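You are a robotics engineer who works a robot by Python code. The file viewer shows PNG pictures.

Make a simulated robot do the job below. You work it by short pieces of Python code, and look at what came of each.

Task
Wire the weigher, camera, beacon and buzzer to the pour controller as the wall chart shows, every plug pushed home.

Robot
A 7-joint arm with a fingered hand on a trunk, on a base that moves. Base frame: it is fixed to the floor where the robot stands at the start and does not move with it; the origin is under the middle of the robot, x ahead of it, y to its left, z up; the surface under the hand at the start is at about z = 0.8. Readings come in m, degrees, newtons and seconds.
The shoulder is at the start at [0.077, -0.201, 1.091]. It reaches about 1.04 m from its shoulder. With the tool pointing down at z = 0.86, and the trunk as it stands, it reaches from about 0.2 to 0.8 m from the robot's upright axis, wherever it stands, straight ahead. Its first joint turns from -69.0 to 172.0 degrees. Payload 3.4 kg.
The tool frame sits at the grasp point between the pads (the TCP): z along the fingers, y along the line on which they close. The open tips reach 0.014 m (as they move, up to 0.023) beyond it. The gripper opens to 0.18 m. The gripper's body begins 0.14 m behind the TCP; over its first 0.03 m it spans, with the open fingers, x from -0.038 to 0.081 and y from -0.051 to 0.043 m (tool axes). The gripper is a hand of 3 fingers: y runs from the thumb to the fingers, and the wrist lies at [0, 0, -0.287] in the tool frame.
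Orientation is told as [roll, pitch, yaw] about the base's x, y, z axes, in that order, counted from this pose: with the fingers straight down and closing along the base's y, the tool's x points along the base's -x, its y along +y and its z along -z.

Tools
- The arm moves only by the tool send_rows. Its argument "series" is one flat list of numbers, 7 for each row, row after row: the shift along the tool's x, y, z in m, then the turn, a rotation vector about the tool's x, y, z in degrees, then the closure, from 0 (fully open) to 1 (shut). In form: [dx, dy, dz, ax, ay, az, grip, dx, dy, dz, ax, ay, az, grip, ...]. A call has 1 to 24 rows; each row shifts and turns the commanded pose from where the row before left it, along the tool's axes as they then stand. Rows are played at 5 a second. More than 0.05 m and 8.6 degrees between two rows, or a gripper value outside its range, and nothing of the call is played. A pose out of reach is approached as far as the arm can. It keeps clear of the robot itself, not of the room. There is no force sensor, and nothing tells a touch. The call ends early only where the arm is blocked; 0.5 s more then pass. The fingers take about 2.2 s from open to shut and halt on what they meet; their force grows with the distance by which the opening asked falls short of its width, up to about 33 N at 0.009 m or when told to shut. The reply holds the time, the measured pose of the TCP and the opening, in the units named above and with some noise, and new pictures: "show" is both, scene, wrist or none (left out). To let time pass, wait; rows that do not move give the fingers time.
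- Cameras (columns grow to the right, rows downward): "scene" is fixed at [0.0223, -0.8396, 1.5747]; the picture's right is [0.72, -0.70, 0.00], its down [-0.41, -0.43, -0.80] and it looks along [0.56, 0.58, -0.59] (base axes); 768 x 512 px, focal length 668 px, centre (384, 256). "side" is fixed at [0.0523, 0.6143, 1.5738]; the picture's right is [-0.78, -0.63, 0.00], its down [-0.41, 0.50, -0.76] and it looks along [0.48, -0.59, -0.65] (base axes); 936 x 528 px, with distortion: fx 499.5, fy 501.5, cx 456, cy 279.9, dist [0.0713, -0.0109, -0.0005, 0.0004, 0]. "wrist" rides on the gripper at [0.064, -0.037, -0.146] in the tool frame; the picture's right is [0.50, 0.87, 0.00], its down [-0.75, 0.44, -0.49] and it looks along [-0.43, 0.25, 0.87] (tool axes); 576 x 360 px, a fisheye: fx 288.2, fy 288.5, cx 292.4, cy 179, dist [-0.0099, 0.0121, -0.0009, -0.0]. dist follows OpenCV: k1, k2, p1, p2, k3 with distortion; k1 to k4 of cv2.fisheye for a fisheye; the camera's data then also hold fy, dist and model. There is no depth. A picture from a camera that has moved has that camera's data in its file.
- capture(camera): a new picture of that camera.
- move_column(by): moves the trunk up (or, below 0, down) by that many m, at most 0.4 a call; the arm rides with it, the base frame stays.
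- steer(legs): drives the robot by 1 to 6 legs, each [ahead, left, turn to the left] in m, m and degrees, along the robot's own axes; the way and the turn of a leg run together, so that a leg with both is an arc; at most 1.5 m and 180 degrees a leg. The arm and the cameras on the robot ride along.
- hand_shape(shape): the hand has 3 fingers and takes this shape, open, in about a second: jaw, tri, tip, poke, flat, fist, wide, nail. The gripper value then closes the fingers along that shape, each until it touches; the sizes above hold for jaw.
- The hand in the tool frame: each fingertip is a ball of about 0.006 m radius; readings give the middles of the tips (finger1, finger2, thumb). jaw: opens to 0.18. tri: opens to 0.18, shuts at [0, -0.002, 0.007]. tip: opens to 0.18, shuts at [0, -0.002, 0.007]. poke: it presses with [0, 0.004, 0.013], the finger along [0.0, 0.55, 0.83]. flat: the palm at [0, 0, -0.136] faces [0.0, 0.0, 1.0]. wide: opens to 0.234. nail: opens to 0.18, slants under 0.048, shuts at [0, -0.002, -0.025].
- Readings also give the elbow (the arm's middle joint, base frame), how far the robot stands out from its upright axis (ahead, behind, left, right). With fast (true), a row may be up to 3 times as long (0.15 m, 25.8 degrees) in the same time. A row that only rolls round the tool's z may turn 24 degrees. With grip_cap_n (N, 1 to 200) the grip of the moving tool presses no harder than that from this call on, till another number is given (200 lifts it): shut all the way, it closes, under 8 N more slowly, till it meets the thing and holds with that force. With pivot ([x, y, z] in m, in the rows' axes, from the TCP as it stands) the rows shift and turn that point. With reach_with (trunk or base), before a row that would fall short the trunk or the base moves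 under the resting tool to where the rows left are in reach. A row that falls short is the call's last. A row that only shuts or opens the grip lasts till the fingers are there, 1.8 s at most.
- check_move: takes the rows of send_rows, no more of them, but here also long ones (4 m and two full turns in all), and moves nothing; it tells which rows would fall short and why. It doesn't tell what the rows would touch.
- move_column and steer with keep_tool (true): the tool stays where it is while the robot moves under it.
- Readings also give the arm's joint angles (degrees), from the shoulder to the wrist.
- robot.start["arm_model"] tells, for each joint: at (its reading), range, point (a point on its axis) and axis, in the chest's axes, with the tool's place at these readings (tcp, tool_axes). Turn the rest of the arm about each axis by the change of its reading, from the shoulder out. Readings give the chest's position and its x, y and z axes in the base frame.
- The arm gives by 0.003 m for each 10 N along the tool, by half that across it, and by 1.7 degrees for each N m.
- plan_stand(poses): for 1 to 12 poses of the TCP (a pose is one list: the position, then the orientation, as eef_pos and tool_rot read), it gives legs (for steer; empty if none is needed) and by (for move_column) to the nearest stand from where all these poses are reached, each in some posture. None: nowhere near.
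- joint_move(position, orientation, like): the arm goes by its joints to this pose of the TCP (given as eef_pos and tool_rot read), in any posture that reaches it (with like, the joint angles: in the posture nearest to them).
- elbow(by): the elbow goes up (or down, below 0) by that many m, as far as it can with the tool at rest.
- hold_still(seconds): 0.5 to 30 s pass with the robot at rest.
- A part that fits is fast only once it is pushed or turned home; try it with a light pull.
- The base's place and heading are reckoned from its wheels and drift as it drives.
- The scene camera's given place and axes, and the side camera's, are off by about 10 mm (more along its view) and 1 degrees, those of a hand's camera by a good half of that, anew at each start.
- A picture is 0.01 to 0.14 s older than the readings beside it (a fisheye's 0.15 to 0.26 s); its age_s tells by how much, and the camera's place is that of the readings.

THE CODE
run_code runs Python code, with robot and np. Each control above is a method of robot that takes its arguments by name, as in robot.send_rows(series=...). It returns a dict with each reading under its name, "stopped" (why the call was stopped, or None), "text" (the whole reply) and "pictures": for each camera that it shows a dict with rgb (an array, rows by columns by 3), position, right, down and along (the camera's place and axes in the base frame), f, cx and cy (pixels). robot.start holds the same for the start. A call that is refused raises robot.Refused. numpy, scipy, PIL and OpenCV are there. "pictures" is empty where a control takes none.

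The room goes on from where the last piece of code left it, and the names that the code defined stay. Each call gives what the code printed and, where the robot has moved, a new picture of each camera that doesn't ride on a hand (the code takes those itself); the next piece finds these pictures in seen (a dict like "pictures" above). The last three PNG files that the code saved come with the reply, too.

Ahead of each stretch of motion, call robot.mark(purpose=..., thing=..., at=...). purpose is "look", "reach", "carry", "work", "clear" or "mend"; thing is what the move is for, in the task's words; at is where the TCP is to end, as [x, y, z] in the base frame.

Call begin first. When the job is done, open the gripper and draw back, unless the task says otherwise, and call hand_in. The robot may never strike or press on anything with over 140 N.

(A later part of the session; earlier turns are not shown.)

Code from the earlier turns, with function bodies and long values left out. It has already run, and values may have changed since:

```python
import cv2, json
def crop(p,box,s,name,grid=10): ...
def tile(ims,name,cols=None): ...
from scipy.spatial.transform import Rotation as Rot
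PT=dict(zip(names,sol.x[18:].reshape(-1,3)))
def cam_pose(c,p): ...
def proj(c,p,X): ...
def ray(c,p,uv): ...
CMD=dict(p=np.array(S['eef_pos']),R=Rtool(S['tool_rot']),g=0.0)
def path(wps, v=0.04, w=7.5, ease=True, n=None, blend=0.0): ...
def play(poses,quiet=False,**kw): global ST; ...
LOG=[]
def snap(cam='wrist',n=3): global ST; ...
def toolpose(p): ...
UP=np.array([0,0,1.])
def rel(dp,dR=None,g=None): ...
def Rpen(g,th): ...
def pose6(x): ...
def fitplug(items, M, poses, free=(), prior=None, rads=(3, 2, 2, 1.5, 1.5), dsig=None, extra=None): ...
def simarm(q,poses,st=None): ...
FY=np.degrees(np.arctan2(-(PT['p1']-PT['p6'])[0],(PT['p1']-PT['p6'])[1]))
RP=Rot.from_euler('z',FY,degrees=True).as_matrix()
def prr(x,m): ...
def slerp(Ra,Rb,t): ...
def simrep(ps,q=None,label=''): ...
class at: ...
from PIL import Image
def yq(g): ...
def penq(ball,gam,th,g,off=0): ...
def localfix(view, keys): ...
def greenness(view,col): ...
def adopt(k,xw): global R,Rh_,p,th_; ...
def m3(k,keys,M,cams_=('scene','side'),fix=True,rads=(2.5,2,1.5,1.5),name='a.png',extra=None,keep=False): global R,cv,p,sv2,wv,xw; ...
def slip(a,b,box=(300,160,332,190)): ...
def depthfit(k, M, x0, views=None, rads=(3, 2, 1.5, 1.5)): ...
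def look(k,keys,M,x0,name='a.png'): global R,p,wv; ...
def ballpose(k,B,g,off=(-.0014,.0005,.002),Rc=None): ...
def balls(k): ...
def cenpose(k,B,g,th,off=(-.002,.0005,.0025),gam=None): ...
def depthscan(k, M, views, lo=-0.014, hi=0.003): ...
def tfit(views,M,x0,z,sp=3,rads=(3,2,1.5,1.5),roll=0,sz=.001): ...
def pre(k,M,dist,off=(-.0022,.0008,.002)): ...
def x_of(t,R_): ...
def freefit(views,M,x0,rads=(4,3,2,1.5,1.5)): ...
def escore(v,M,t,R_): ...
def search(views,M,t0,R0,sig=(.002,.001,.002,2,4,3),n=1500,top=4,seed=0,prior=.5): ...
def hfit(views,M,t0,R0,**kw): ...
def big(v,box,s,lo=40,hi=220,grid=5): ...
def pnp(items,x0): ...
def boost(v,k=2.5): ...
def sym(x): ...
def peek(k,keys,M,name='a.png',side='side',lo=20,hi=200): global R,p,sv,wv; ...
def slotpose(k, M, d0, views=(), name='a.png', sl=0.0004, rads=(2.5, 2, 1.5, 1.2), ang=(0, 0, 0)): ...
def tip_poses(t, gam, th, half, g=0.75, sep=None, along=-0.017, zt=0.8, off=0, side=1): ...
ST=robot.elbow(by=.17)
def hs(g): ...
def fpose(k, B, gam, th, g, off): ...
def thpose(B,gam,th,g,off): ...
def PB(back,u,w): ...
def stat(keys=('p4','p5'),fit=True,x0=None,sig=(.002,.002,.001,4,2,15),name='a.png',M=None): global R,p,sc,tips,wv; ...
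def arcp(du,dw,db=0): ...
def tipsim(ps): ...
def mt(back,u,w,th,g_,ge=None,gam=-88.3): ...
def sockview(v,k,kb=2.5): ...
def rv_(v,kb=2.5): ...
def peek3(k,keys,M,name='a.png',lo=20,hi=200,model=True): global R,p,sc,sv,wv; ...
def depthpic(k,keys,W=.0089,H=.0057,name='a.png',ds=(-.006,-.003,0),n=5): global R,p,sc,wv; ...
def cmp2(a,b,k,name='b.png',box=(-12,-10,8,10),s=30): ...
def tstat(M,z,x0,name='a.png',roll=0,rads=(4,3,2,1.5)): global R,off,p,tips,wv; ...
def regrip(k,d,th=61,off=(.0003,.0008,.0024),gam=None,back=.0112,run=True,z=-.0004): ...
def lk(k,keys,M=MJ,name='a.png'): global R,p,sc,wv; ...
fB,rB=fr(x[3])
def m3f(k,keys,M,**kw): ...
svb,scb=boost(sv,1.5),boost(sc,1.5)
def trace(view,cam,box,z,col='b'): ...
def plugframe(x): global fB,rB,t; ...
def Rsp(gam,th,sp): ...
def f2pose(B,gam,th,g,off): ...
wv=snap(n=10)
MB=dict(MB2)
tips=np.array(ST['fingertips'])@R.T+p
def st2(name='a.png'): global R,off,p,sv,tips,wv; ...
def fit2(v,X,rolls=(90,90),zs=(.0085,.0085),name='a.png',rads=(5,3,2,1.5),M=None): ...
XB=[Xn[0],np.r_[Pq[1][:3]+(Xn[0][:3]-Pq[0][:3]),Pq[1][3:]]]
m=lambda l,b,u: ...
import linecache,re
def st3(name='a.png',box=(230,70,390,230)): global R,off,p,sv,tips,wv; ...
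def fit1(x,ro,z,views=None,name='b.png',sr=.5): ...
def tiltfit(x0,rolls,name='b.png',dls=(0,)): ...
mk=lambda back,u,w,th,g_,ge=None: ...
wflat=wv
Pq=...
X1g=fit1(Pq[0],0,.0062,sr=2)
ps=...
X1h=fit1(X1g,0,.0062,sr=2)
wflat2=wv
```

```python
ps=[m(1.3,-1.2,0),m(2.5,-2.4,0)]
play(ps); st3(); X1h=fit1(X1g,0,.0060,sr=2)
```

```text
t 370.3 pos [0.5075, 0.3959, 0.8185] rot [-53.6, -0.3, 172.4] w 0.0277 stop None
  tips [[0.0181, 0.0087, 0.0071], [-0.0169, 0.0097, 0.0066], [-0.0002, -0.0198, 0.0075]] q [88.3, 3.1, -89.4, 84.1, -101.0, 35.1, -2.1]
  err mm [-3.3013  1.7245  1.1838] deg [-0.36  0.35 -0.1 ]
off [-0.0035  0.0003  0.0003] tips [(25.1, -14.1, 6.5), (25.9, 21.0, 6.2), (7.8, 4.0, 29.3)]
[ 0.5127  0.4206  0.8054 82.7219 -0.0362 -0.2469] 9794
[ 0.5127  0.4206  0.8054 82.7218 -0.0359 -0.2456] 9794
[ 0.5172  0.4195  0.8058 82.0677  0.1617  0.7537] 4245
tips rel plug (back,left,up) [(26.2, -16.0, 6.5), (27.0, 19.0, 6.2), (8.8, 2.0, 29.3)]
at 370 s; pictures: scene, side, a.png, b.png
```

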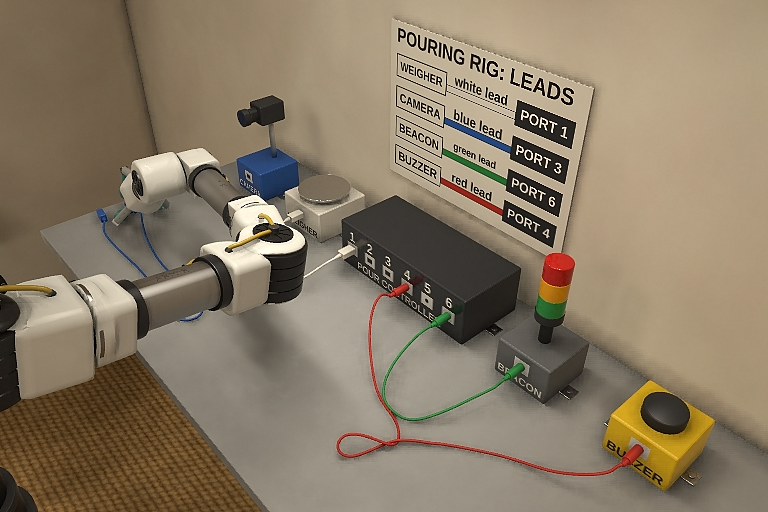

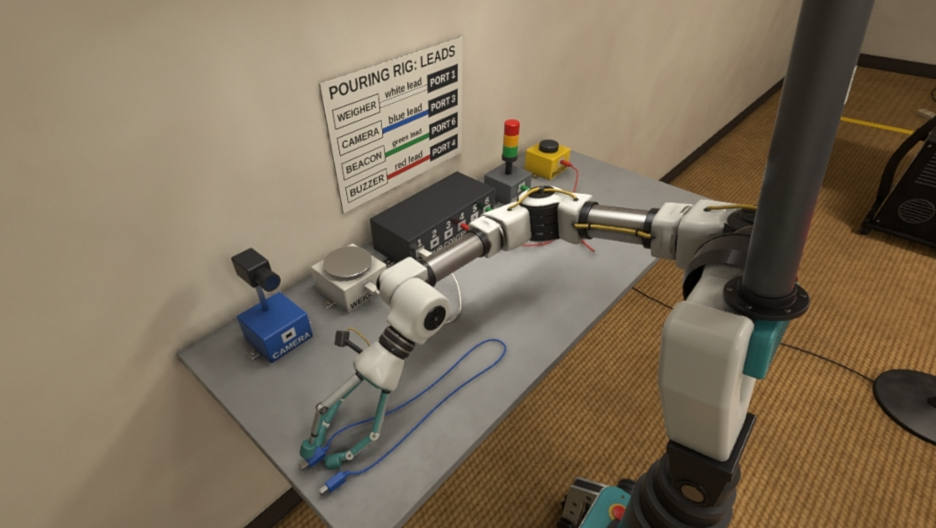

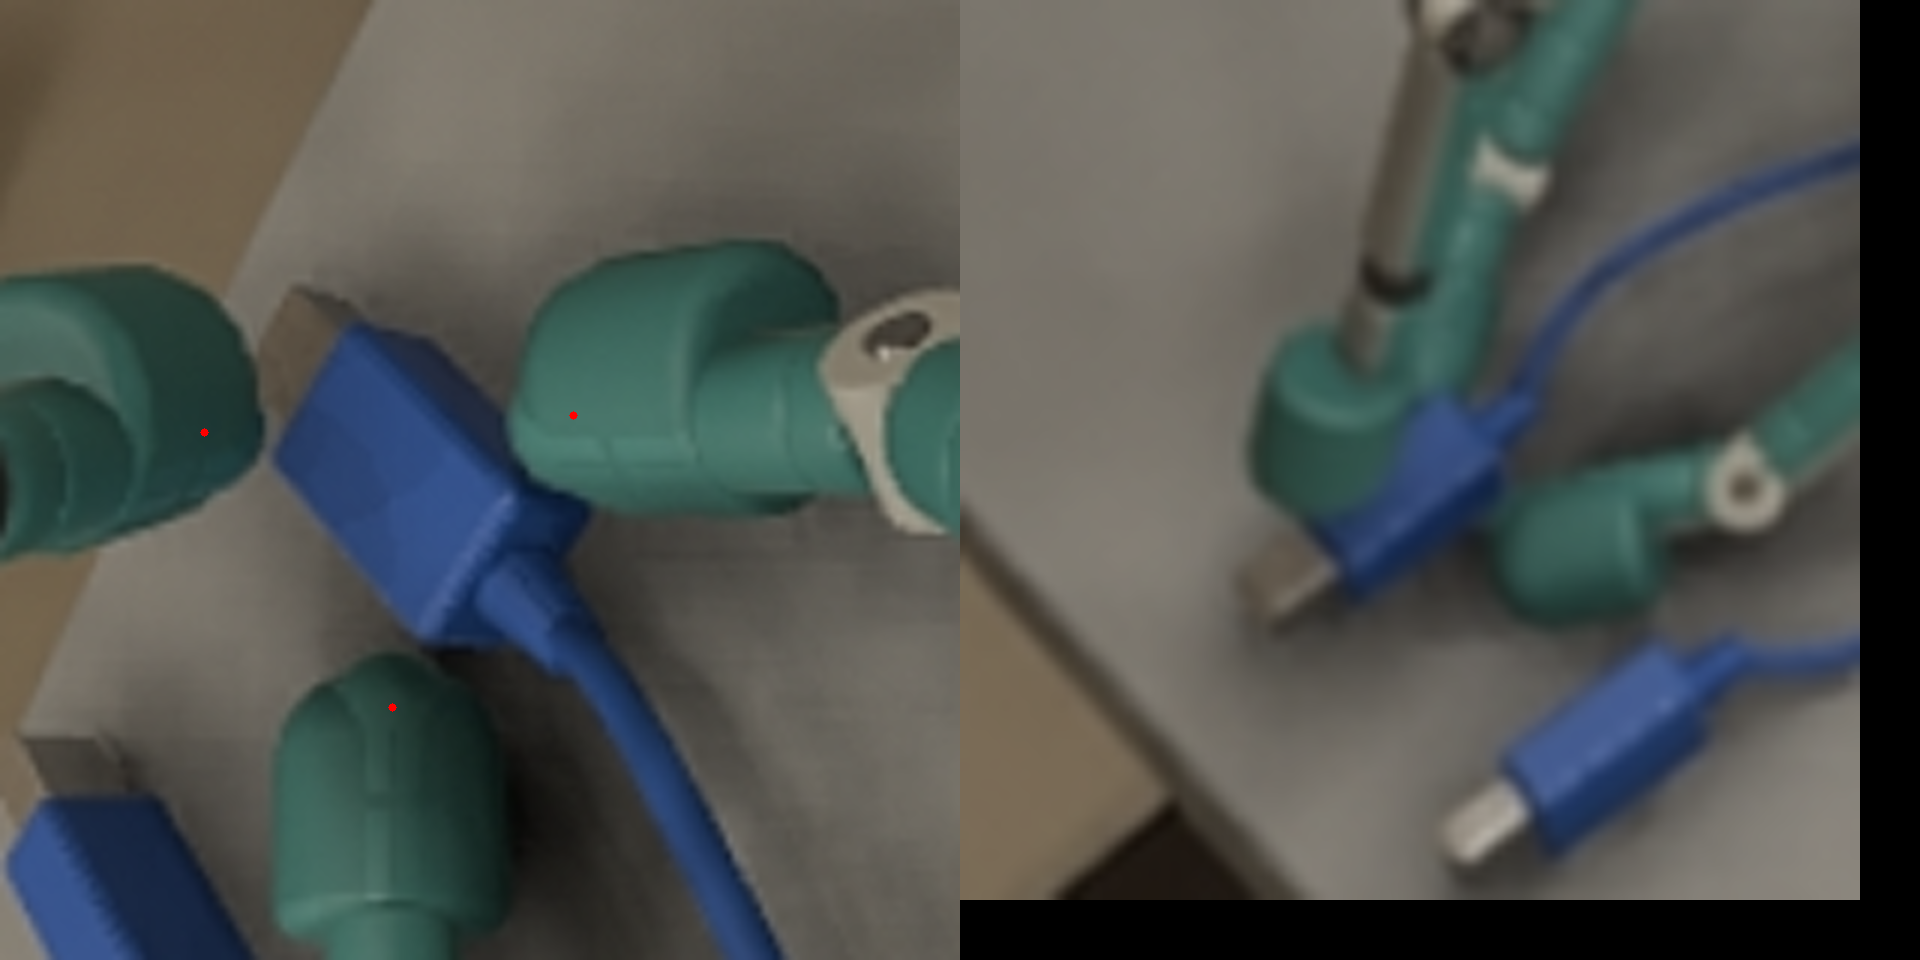

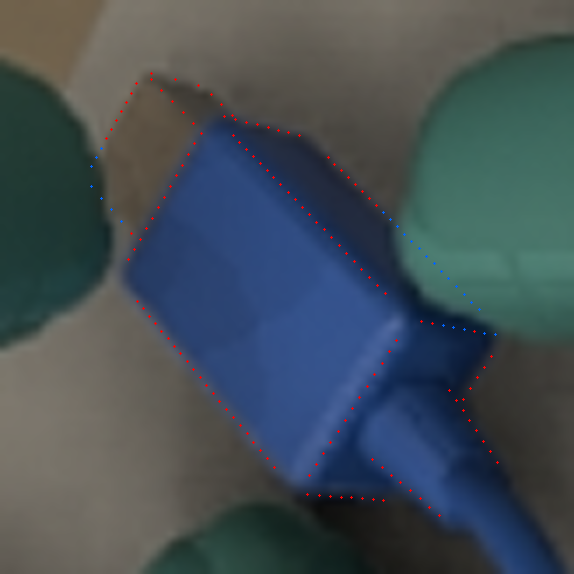

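```python
yt=CMD['R'][:,1]
ps=[rel(yt*.0012,g=.88),rel(yt*.0017,g=.905),rel(yt*.0017,g=.905),rel(yt*.0017,g=.935),rel(yt*.0017,g=.935),rel(yt*.0017,g=.935)]
play(ps,grip_cap_n=7); st3()
def fitfree(x0,views=None,name='b.png'):
    best=[]
    for dl,db in ((0,0),(1.5,0),(-1.5,0),(0,2),(0,-2)):
        xx=np.array(x0); xx[:3]+=(dl*rB+db*fB)*1e-3
        pr=lambda x,m:np.r_[x[4]/3,x[5]/3,(x[2]-x0[2])/.001,(x[3]-x0[3])/3]
        Pp,_,sd,ims=fitplug([(boost(v,2),0) for v in (views or [wv])],MB,[xx],prior=pr,rads=(3,2,1.5,1.2),dsig=.0015 if views else None); best.append((np.sum(1/sd[:2])+1e3/sd[3],Pp[0],ims)); print(Pp[0].round(4),round(best[-1][0]))
    b=max(best,key=lambda a:a[0]); tile(b[2],name); tt,RR=pose6(b[1]); print('tips in plug frame',((tips-tt)@RR*1e3).round(1).tolist()); return b[1]
X1i=fitfree(X1h)
```

```text
t 372.0 pos [0.5078, 0.3947, 0.8159] rot [-53.6, -0.3, 172.3] w 0.0209 stop None
  tips [[0.0126, 0.0043, 0.0072], [-0.0127, 0.005, 0.0057], [0.0002, -0.0087, 0.0036]] q [88.1, 3.1, -89.5, 84.1, -101.2, 34.9, -2.1]
  err mm [-2.8709  1.5152 -0.0409] deg [-0.36  0.35 -0.2 ]
off [-0.0027  0.0001 -0.0001] tips [(23.5, -9.4, 8.2), (25.0, 15.9, 8.6), (18.6, 2.9, 20.9)]
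[ 0.5114  0.4249  0.8049 82.2005 -2.2864  0.2817] 6910
[ 0.5142  0.4189  0.8055 83.2512  3.5594  7.634 ] 4835
[ 0.5118  0.4239  0.8058 79.6786 -1.6755 -0.4147] 8330
[ 0.5119  0.4237  0.806  79.9863 -1.3774  0.3184] 8055
[ 0.5117  0.4236  0.8055 83.2105 -4.3434 -1.6155] 6260
tips in plug frame [[-26.9, -14.2, 2.9], [-29.7, 11.0, 3.5], [-22.3, -1.7, 15.5]]
at 372 s; pictures: scene, side, a.png, b.png
```

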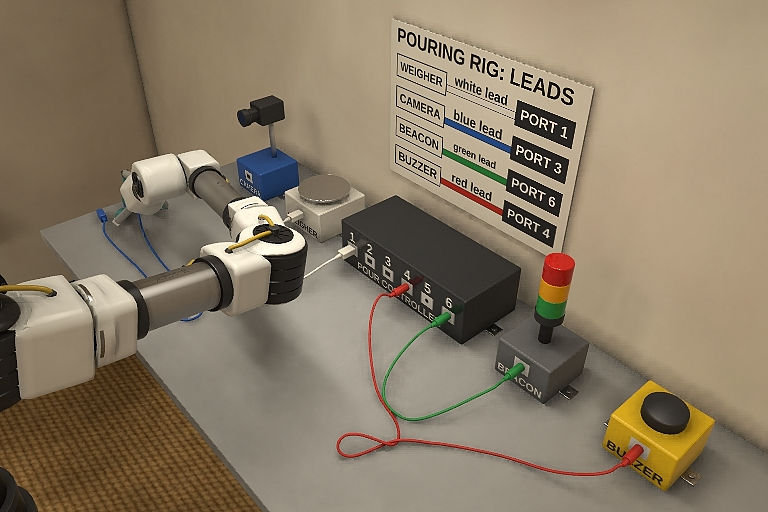

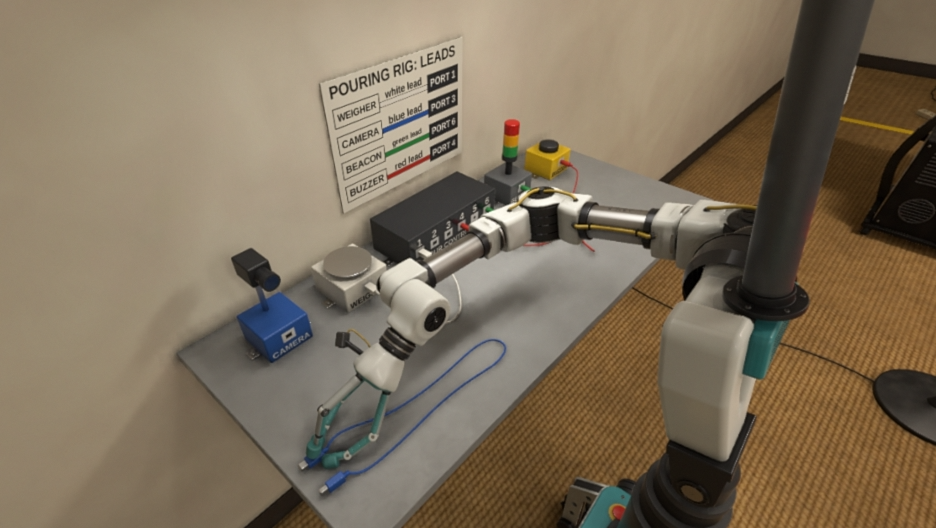

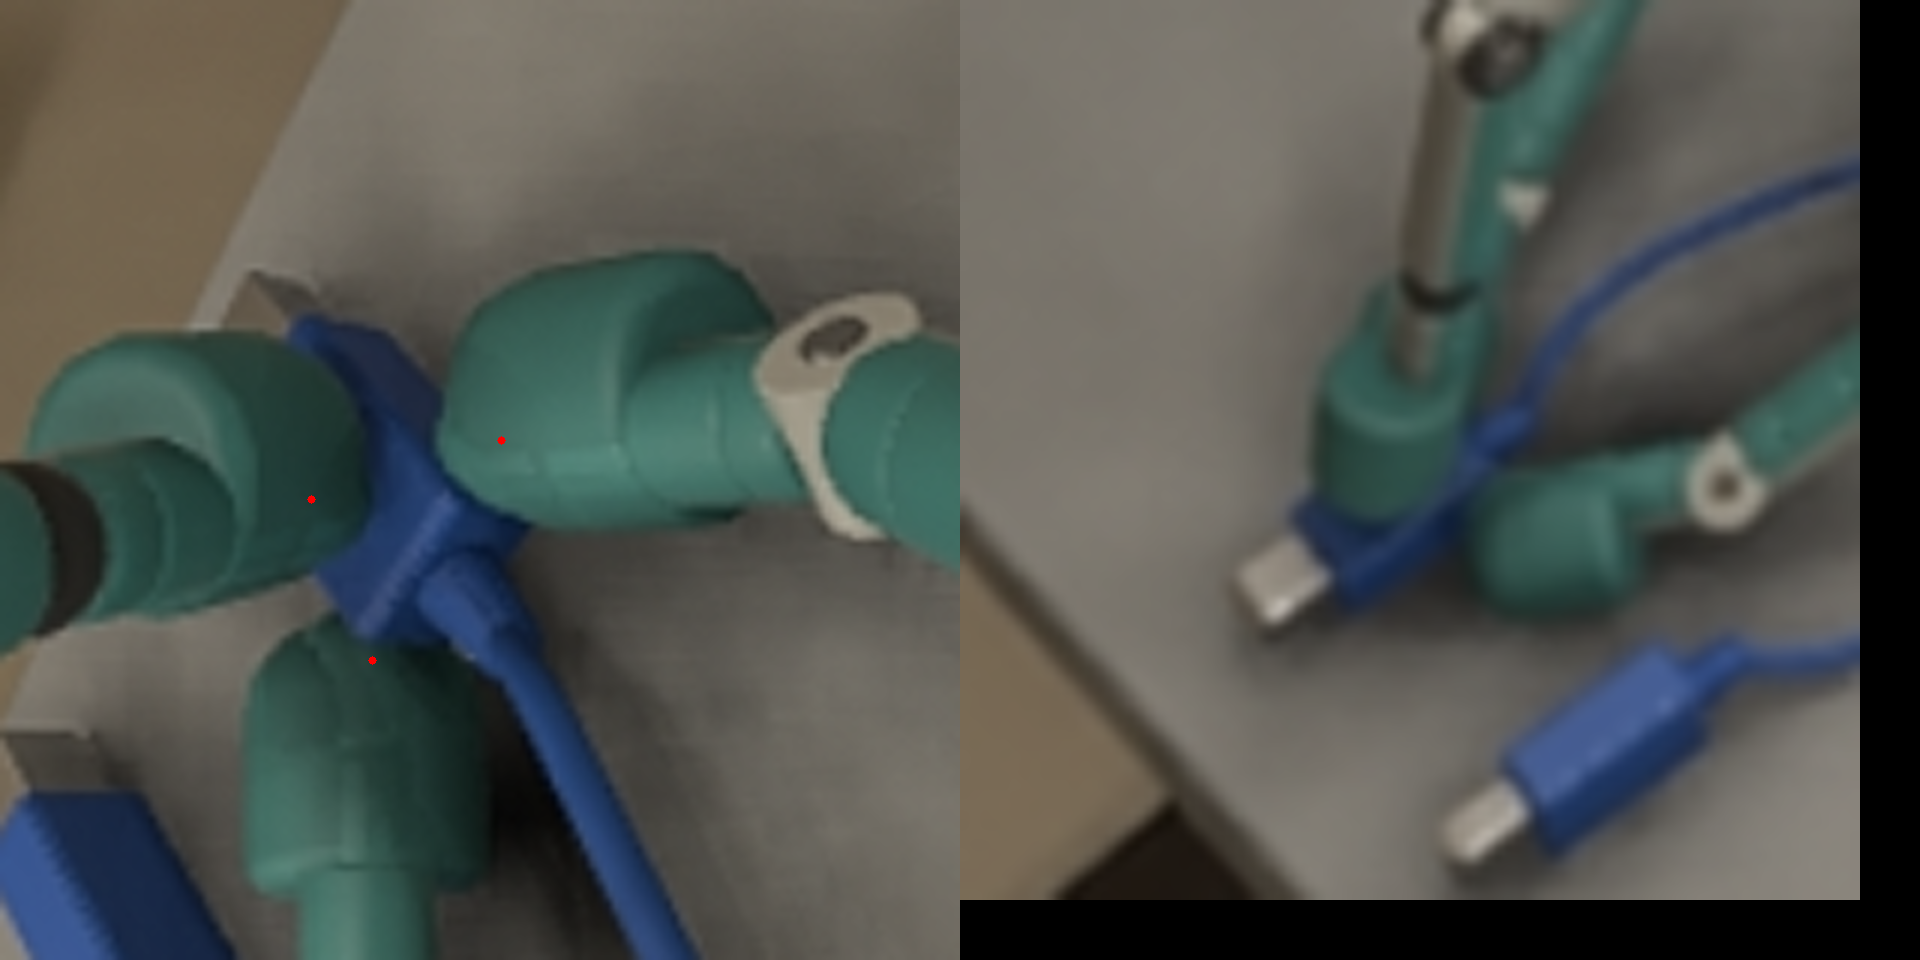

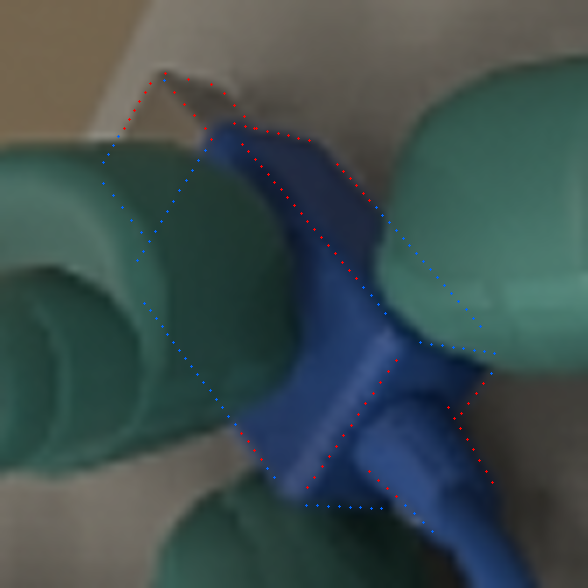

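```python
wv=snap('wrist',10); wg1=wv; p,R=toolpose(wv); tips=np.array(ST['fingertips'])@R.T+p
t0,R0_=pose6([0.5120,0.4225,0.806,81,0,0])
c=search([boost(wv)],MB,t0,R0_,sig=(.002,.0012,.001,2.5,3,4),n=2500)
for a in c: print(x_of(*a).round(4))
x1,im1=freefit([boost(wv)],MB,x_of(*c[0]),rads=(1.2,1.0)); tt,RR=pose6(x1); print('tips in plug frame',((tips-tt)@RR*1e3).round(1))
tile(im1+[crop(LOG[201],(260,115,350,205),7,None,0),crop(wv,(260,115,350,205),7,None,0)],'a.png')
# red cable near port 4, from older unobstructed fixed views
A=[v for v in LOG if v['cam']=='scene']; B=[v for v in LOG if v['cam']=='side']
def redpts(v,box):
    im=v['rgb'].astype(float); m=(im[...,0]-im[...,1]>45); x0,y0,x1,y1=box; ys,xs=np.nonzero(m[y0:y1,x0:x1]); return np.c_[xs+x0,ys+y0].astype(float)
Ua=redpts(scb,(355,280,405,400)); Ub=redpts(svb,(460,215,560,260))
for y in range(290,372,6):
    q=Ua[abs(Ua[:,1]-y)<.5]
    if not len(q): continue
    o,d=ray('scene',scb,q.mean(0)); S=np.array([o+d*s for s in np.linspace(.7,1.4,700)]); S=S[(S[:,2]>.8)&(S[:,2]<.88)]
    e=np.linalg.norm(proj('side',svb,S)[:,None]-Ub[None],axis=2).min(1); X=S[e<e.min()+.3].mean(0); print(y,((X-PT['p3'])@RP*1e3).round(),e.min().round(1))
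```

```text
scores [1581, 1576, 1560, 1558, 1558, 1539, 1530, 1518]
[ 0.5117  0.4253  0.8046 78.6258 -2.5573 -1.5649]
[ 0.5119  0.4248  0.8052 79.0144 -2.0163 -0.5785]
[ 0.512   0.4229  0.8068 79.9756 -1.4848  1.506 ]
[ 0.5121  0.4227  0.8071 79.7452 -1.6902 -0.91  ]
  plug [ 0.512   0.4231  0.8066 79.6761 -1.3228 -0.5341] sd [0.32 1.14 1.05] [0.5 0.7 0.8]
tips in plug frame [[-26.2 -13.8   1.9]
 [-29.   11.4   2.6]
 [-21.7  -1.3  14.6]]
290 [-19. -50.   2.] 0.2
296 [-45. -51.   3.] 0.2
302 [-73. -52.   5.] 0.2
308 [-82. -57.   1.] 0.1
314 [-91. -63.  -3.] 0.1
320 [-98. -68. -10.] 0.2
326 [-105.  -76.  -13.] 0.3
332 [-113.  -84.  -17.] 0.3
338 [-119.  -91.  -21.] 0.3
344 [-125.  -99.  -25.] 0.1
350 [-133. -108.  -27.] 0.2
356 [-138. -117.  -30.] 0.1
362 [-144. -125.  -33.] 0.2
368 [-151. -136.  -34.] 0.6
at 372 s; pictures: a.png
```

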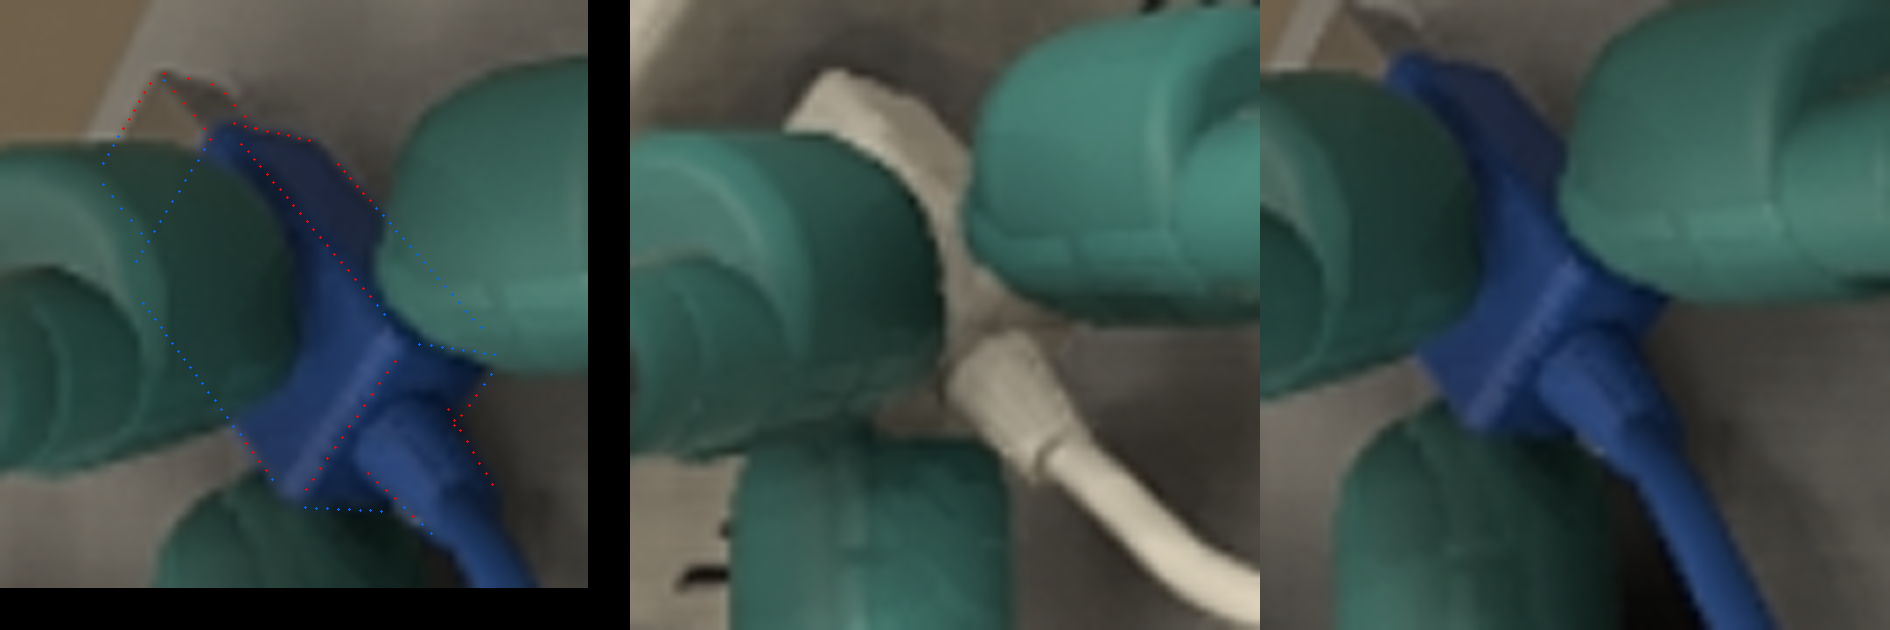

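```python
ids=[v['id'] for v in LOG if v['cam']=='wrist' and 170<=v['id']<=290]
print(ids)
ims=[]
for i in ids:
    im=crop(LOG[i],(255,105,355,205),2,None,0); cv2.putText(im,'%d'%(i),(5,20),0,.6,(255,255,0),2); ims.append(im)
tile(ims[:60],'a.png',10)
```

```text
[170, 173, 174, 176, 178, 180, 182, 184, 186, 188, 190, 191, 193, 195, 197, 199, 201, 203, 205, 207, 211, 212, 213, 217, 218, 220, 222, 224, 226, 228, 230, 232, 234, 236, 238, 240, 242, 244, 246, 248, 249, 251, 252, 255, 258, 261, 264, 267, 269, 271, 274, 276, 278, 280, 283, 284, 285, 286, 289]
at 372 s; pictures: a.png
```

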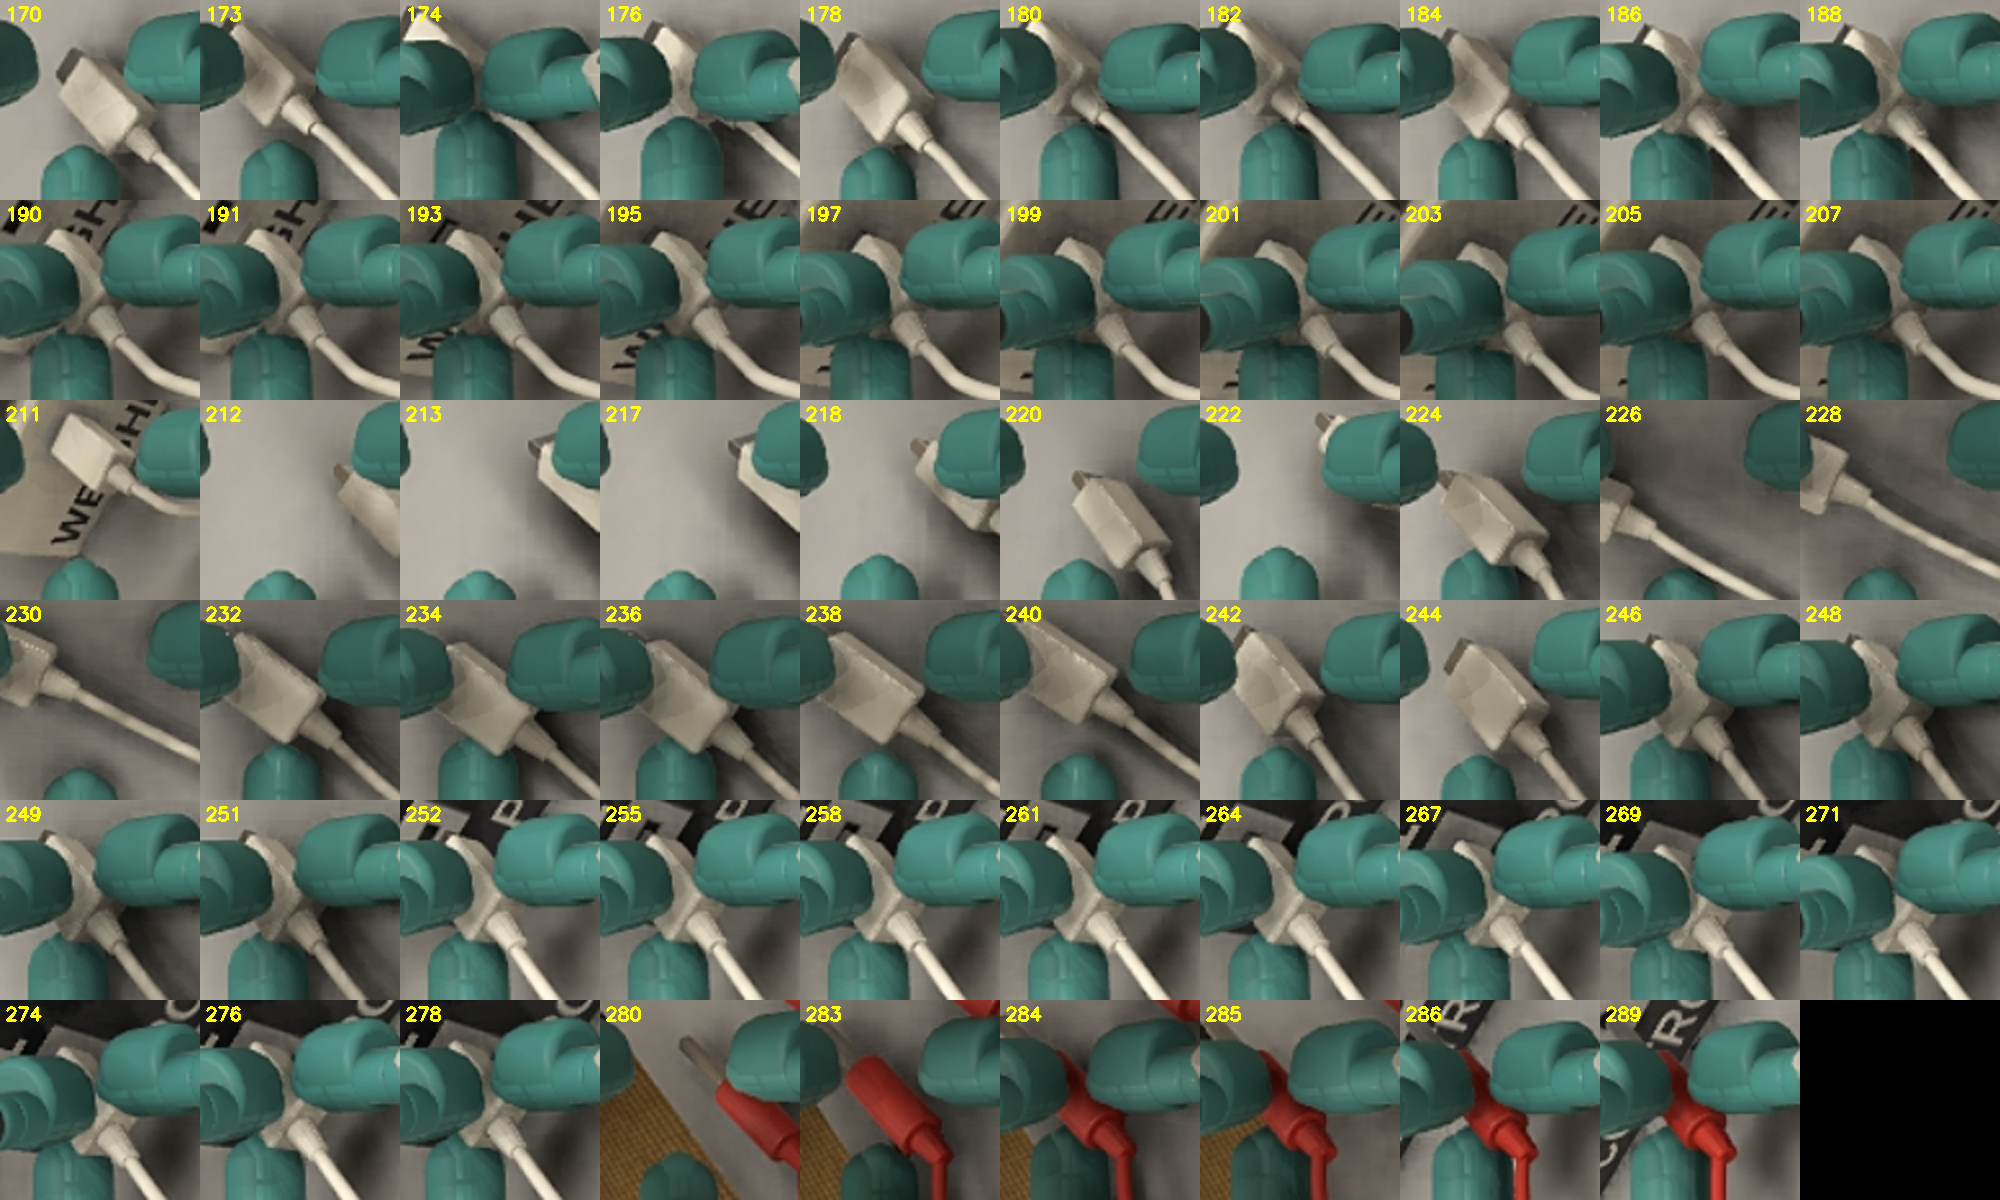

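```python
tile([crop(LOG[i],(255,105,355,205),6,None,10) for i in (186,251)]+[crop(wv,(255,105,355,205),6,None,10)],'a.png')
th_=R.T@(tt-p); Rh_=R.T@RR; print(x_of(Rpen(0,54)@th_,Rpen(0,54)@Rh_).round(4))
pa=pre('p3',MB,.012); g_=CMD['g']
w0=(CMD['p']+[.001,-.002,.016],Rpen(82,54),g_)
wps=[w0,(np.array([.54,.30,.885]),Rpen(72,53),g_),(np.array([.585,.06,.915]),Rpen(40,52),g_),(np.array([.625,-.13,.885]),Rpen(8,53),g_),pa]
ps=path(wps,v=.036,w=7,blend=1.5); simrep(ps); o=simarm(ST['joint angles'],ps)
for a in o[::3]: print(a[0].round(),a[1][3].round(2),a[1][5].round(2))
print(pa[0],Rot.from_matrix(Rpen(FY,54).T@pa[1]).as_rotvec(degrees=True))
```

```text
[ 0.0302 -0.0001 -0.009  -2.6685 -1.7422 -0.722 ]
 20 rows end [  94.   60.  -82.  128. -142.   74.   75.] elb [ 0.3  -0.52  1.06] low 1.01 marg [71. 27. 58. 12. 22. 41. 97.] err 0.0 dq 7.0
[  89.    4.  -89.   85. -100.   35.   -3.] [ 0.46 -0.2   1.01] [0.48 0.16 1.  ]
[  95.   15.  -87.   98. -107.   40.   14.] [ 0.46 -0.26  1.05] [0.47 0.09 1.05]
[  98.   27.  -85.  111. -117.   47.   33.] [ 0.44 -0.34  1.07] [0.44 0.02 1.07]
[  99.   38.  -82.  121. -123.   55.   46.] [ 0.4  -0.41  1.08] [ 0.42 -0.05  1.08]
[  99.   48.  -81.  128. -128.   63.   56.] [ 0.36 -0.46  1.08] [ 0.4  -0.11  1.08]
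[  97.   56.  -81.  132. -136.   71.   67.] [ 0.32 -0.5   1.08] [ 0.4  -0.15  1.06]
[  94.   60.  -82.  128. -141.   74.   74.] [ 0.3  -0.51  1.07] [ 0.42 -0.18  1.04]
[ 0.6531 -0.1832  0.8553] [-1.7251 -2.6157 -0.958 ]
at 372 s; pictures: a.png
```

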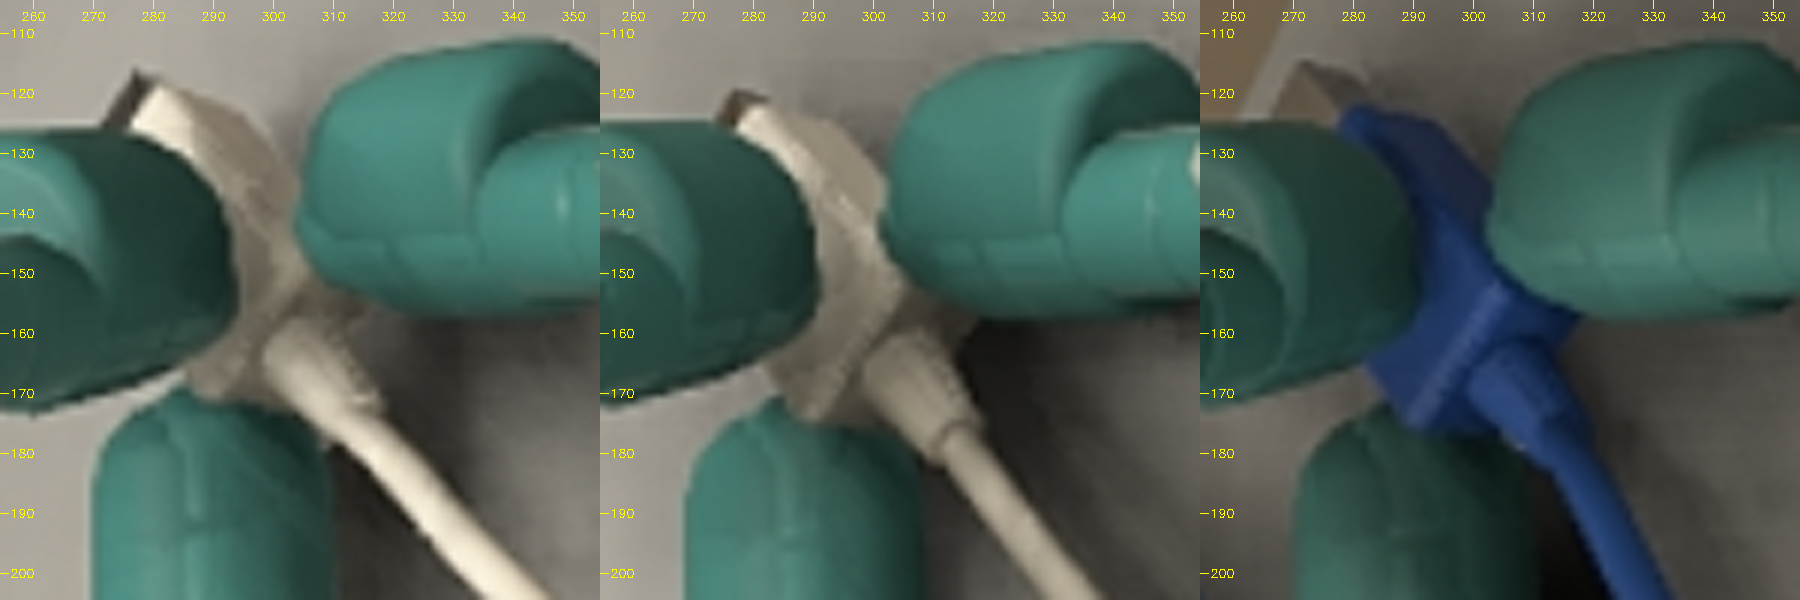

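```python
robot.mark(purpose='carry',thing='blue plug to port 3',at=[float(x) for x in pa[0]])
ps=path([w0,(np.array([.522,.365,.853]),Rpen(79,54),g_)],v=.018,n=5); simrep(ps)
play(ps); st3(); slip(wg1,wv)
```

```text
5 rows end [  92.    8.  -88.   90. -103.   37.    4.] elb [ 0.46 -0.22  1.03] low 1.0 marg [ 78.  27.  58.  54.  61.  78. 168.] err 0.0 dq 3.0
t 373.4 pos [0.5204, 0.3659, 0.8537] rot [-53.8, -0.4, 169.1] w 0.0207 stop None
  tips [[0.0126, 0.0043, 0.0072], [-0.0127, 0.005, 0.0057], [0.0002, -0.0087, 0.0036]] q [92.4, 7.3, -88.5, 89.6, -102.6, 36.7, 5.1]
  err mm [-1.6  0.9  0.7] deg [-0.12  0.43  0.1 ]
off [-0.0018 -0.      0.0007] tips [(50.7, -25.2, 46.1), (50.7, 0.1, 46.6), (45.2, -13.3, 58.8)]
  plug shift in wrist picture px [-0.25 -0.25]
at 373 s; pictures: scene, side, a.png
```

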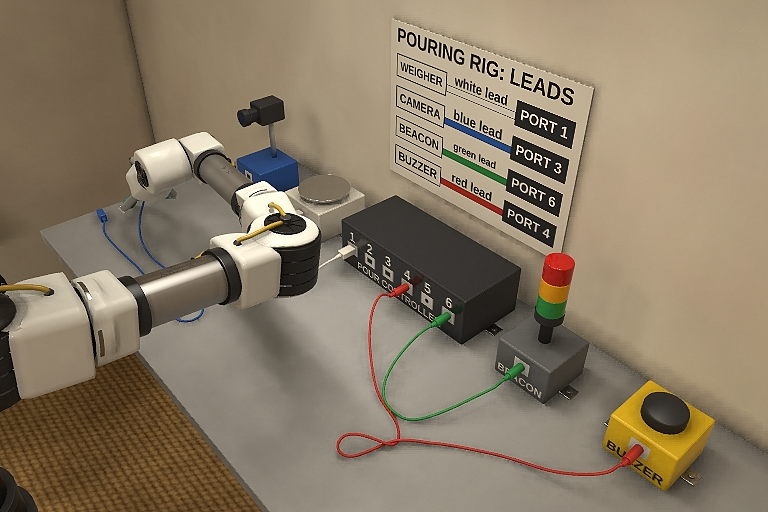

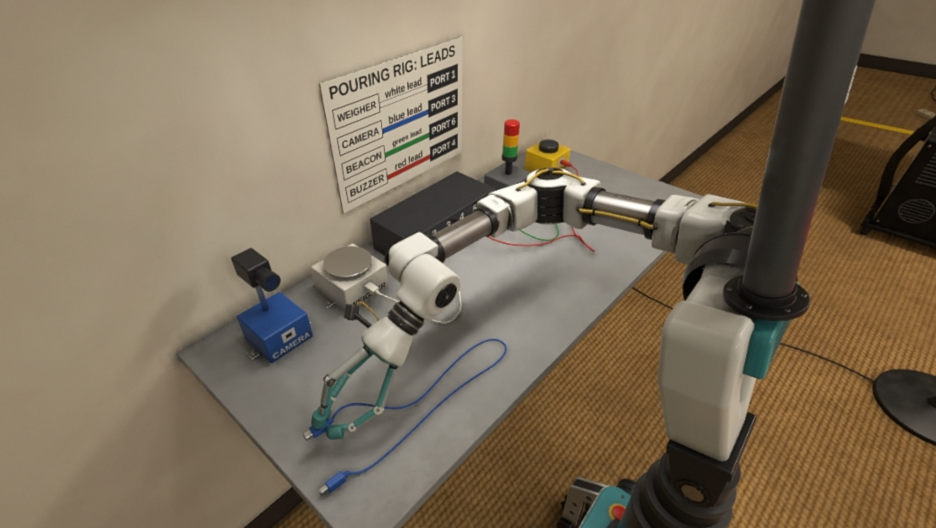

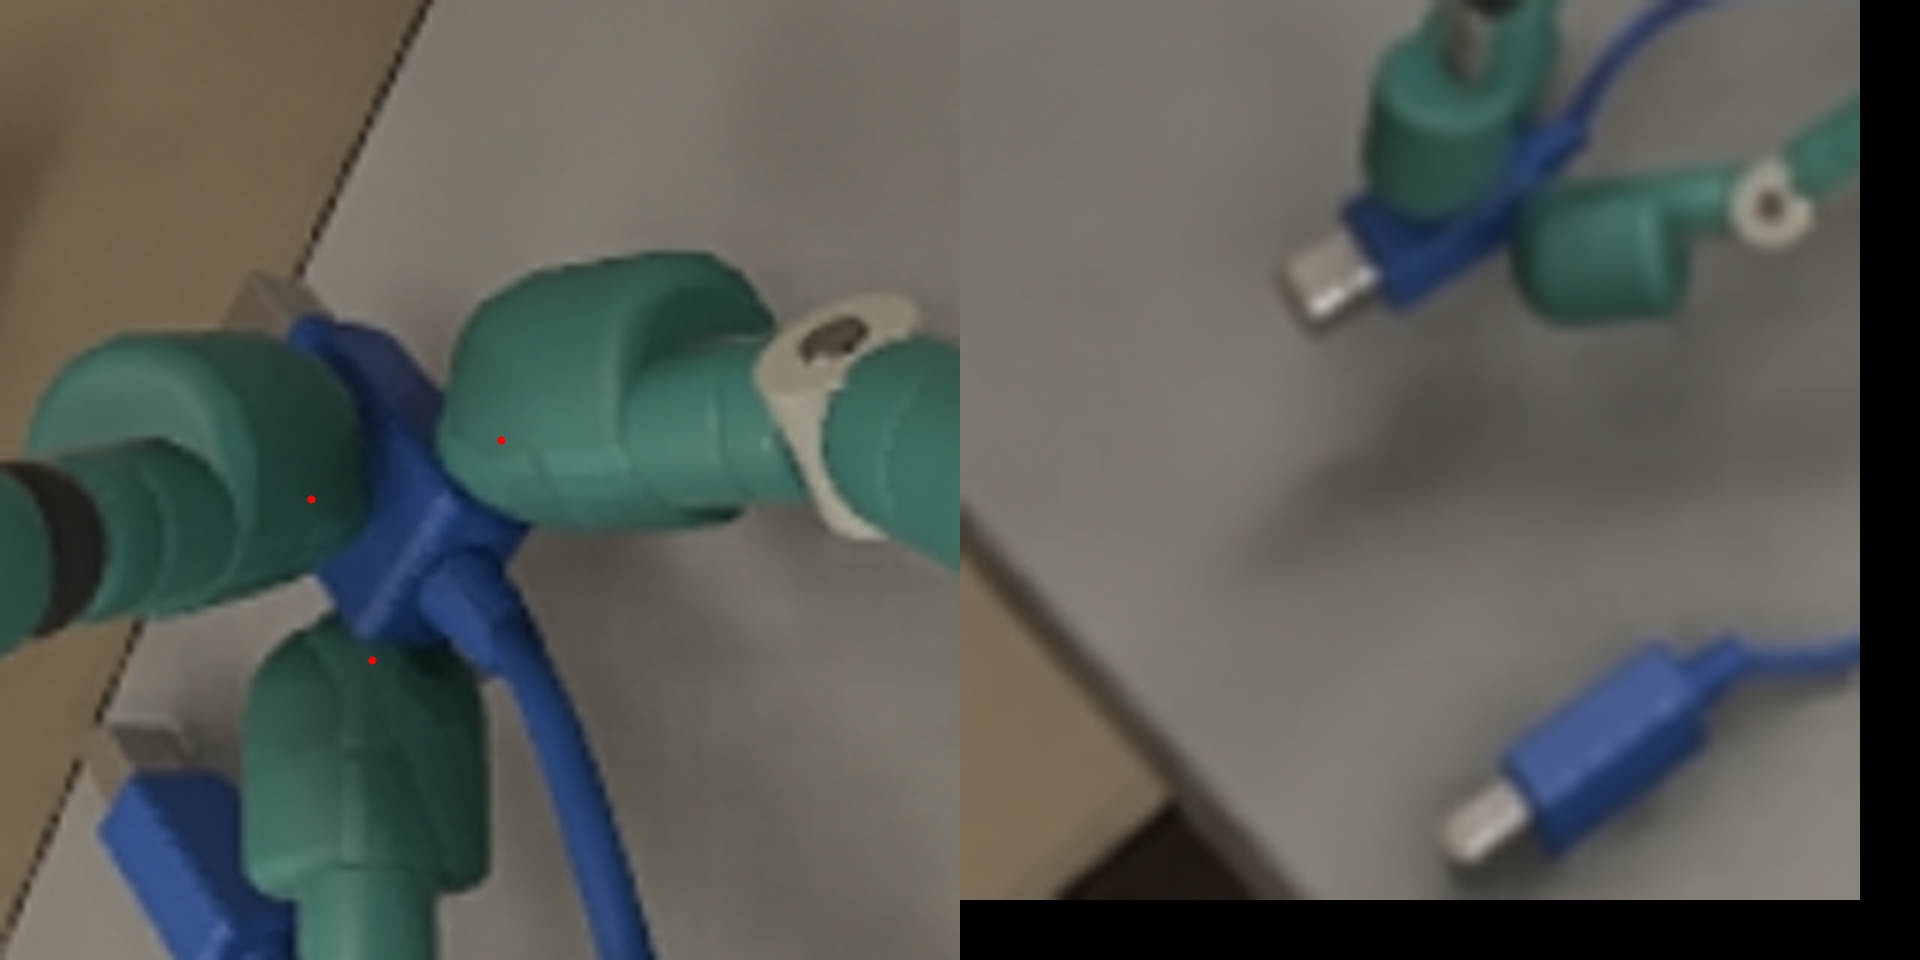

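```python
wv=snap('wrist',10); sv=snap('side',12); p,R=toolpose(wv); wg2=wv
x0=x_of(p+R@th_,R@Rh_)
pr=lambda x,m:np.r_[(x[:3]-x0[:3])/.0015]
Pp,_,sd,ims=fitplug([(boost(wv,2),0),(boost(sv,2),0)],MB,[x0],prior=pr,rads=(2.5,2,1.5,1.2),dsig=np.r_[[1e-6]*3,[.003]*3].mean()); print(x0.round(4),Pp[0].round(4),sd[3:6].round(1)); tile(ims,'a.png')
tt,RR=pose6(Pp[0]); Rh_=R.T@RR; print(x_of(Rpen(0,54)@th_,Rpen(0,54)@Rh_).round(4))
pa=pre('p3',MB,.012); g_=CMD['g']
wps=[(np.array([.545,.28,.89]),Rpen(70,53),g_),(np.array([.585,.06,.915]),Rpen(40,52),g_),(np.array([.622,-.135,.882]),Rpen(8,53),g_),pa]
ps=path(wps,v=.033,w=7,blend=1.5); simrep(ps); print(pa[0],Rot.from_matrix(Rpen(FY,54).T@pa[1]).as_rotvec(degrees=True))
```

```text
[ 0.5259  0.3946  0.8447 76.3617 -1.6121 -0.233 ] [ 0.5262  0.3931  0.8454 76.6718 -0.3611  0.9942] [0.3 0.5 0.8]
[ 0.0302 -0.0001 -0.009  -2.369  -0.4887  0.5047]
 20 rows end [  94.   59.  -84.  128. -144.   76.   76.] elb [ 0.3  -0.51  1.07] low 1.03 marg [70. 32. 59. 12. 20. 39. 96.] err 0.0 dq 7.0
[ 0.6529 -0.1828  0.8547] [-0.499  -1.6241 -1.7913]
at 373 s; pictures: a.png
```

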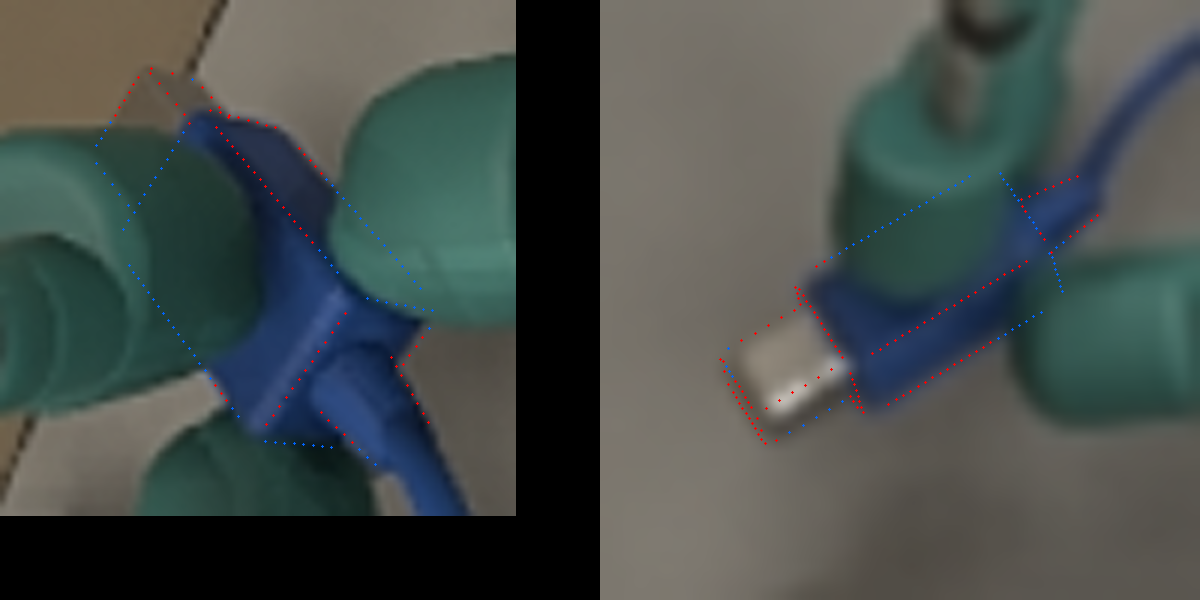

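```python
play(ps)
peek3('p3',['p2','p3','p5'],MB); slip(wg2,wv)
Image.fromarray(cv2.resize(wv['rgb'],None,fx=3,fy=3,interpolation=cv2.INTER_CUBIC)).save('b.png')
```

```text
t 378.0 pos [0.6491, -0.1822, 0.8577] rot [-53.3, 0.6, 88.5] w 0.0136 stop None
  tips [[0.0137, 0.0048, 0.0071], [-0.0129, 0.0036, 0.0063], [0.0006, -0.0063, 0.005]] q [93.5, 57.8, -82.3, 129.2, -144.0, 78.8, 76.0]
  err mm [-3.8142  0.6066  3.0028] deg [-0.11  0.19 -0.08]
  true-cmd [-3.5  2.5  1.6] read-cmd [-4.2  2.8  1. ]
  tip in socket frame (fwd,left,up) mm [-13.35   1.55  -0.49] yaw,pitch,roll [-0.2  0.1 -0.2]
  plug shift in wrist picture px [-1.25 -1.25]
at 378 s; pictures: scene, side, a.png, b.png
```

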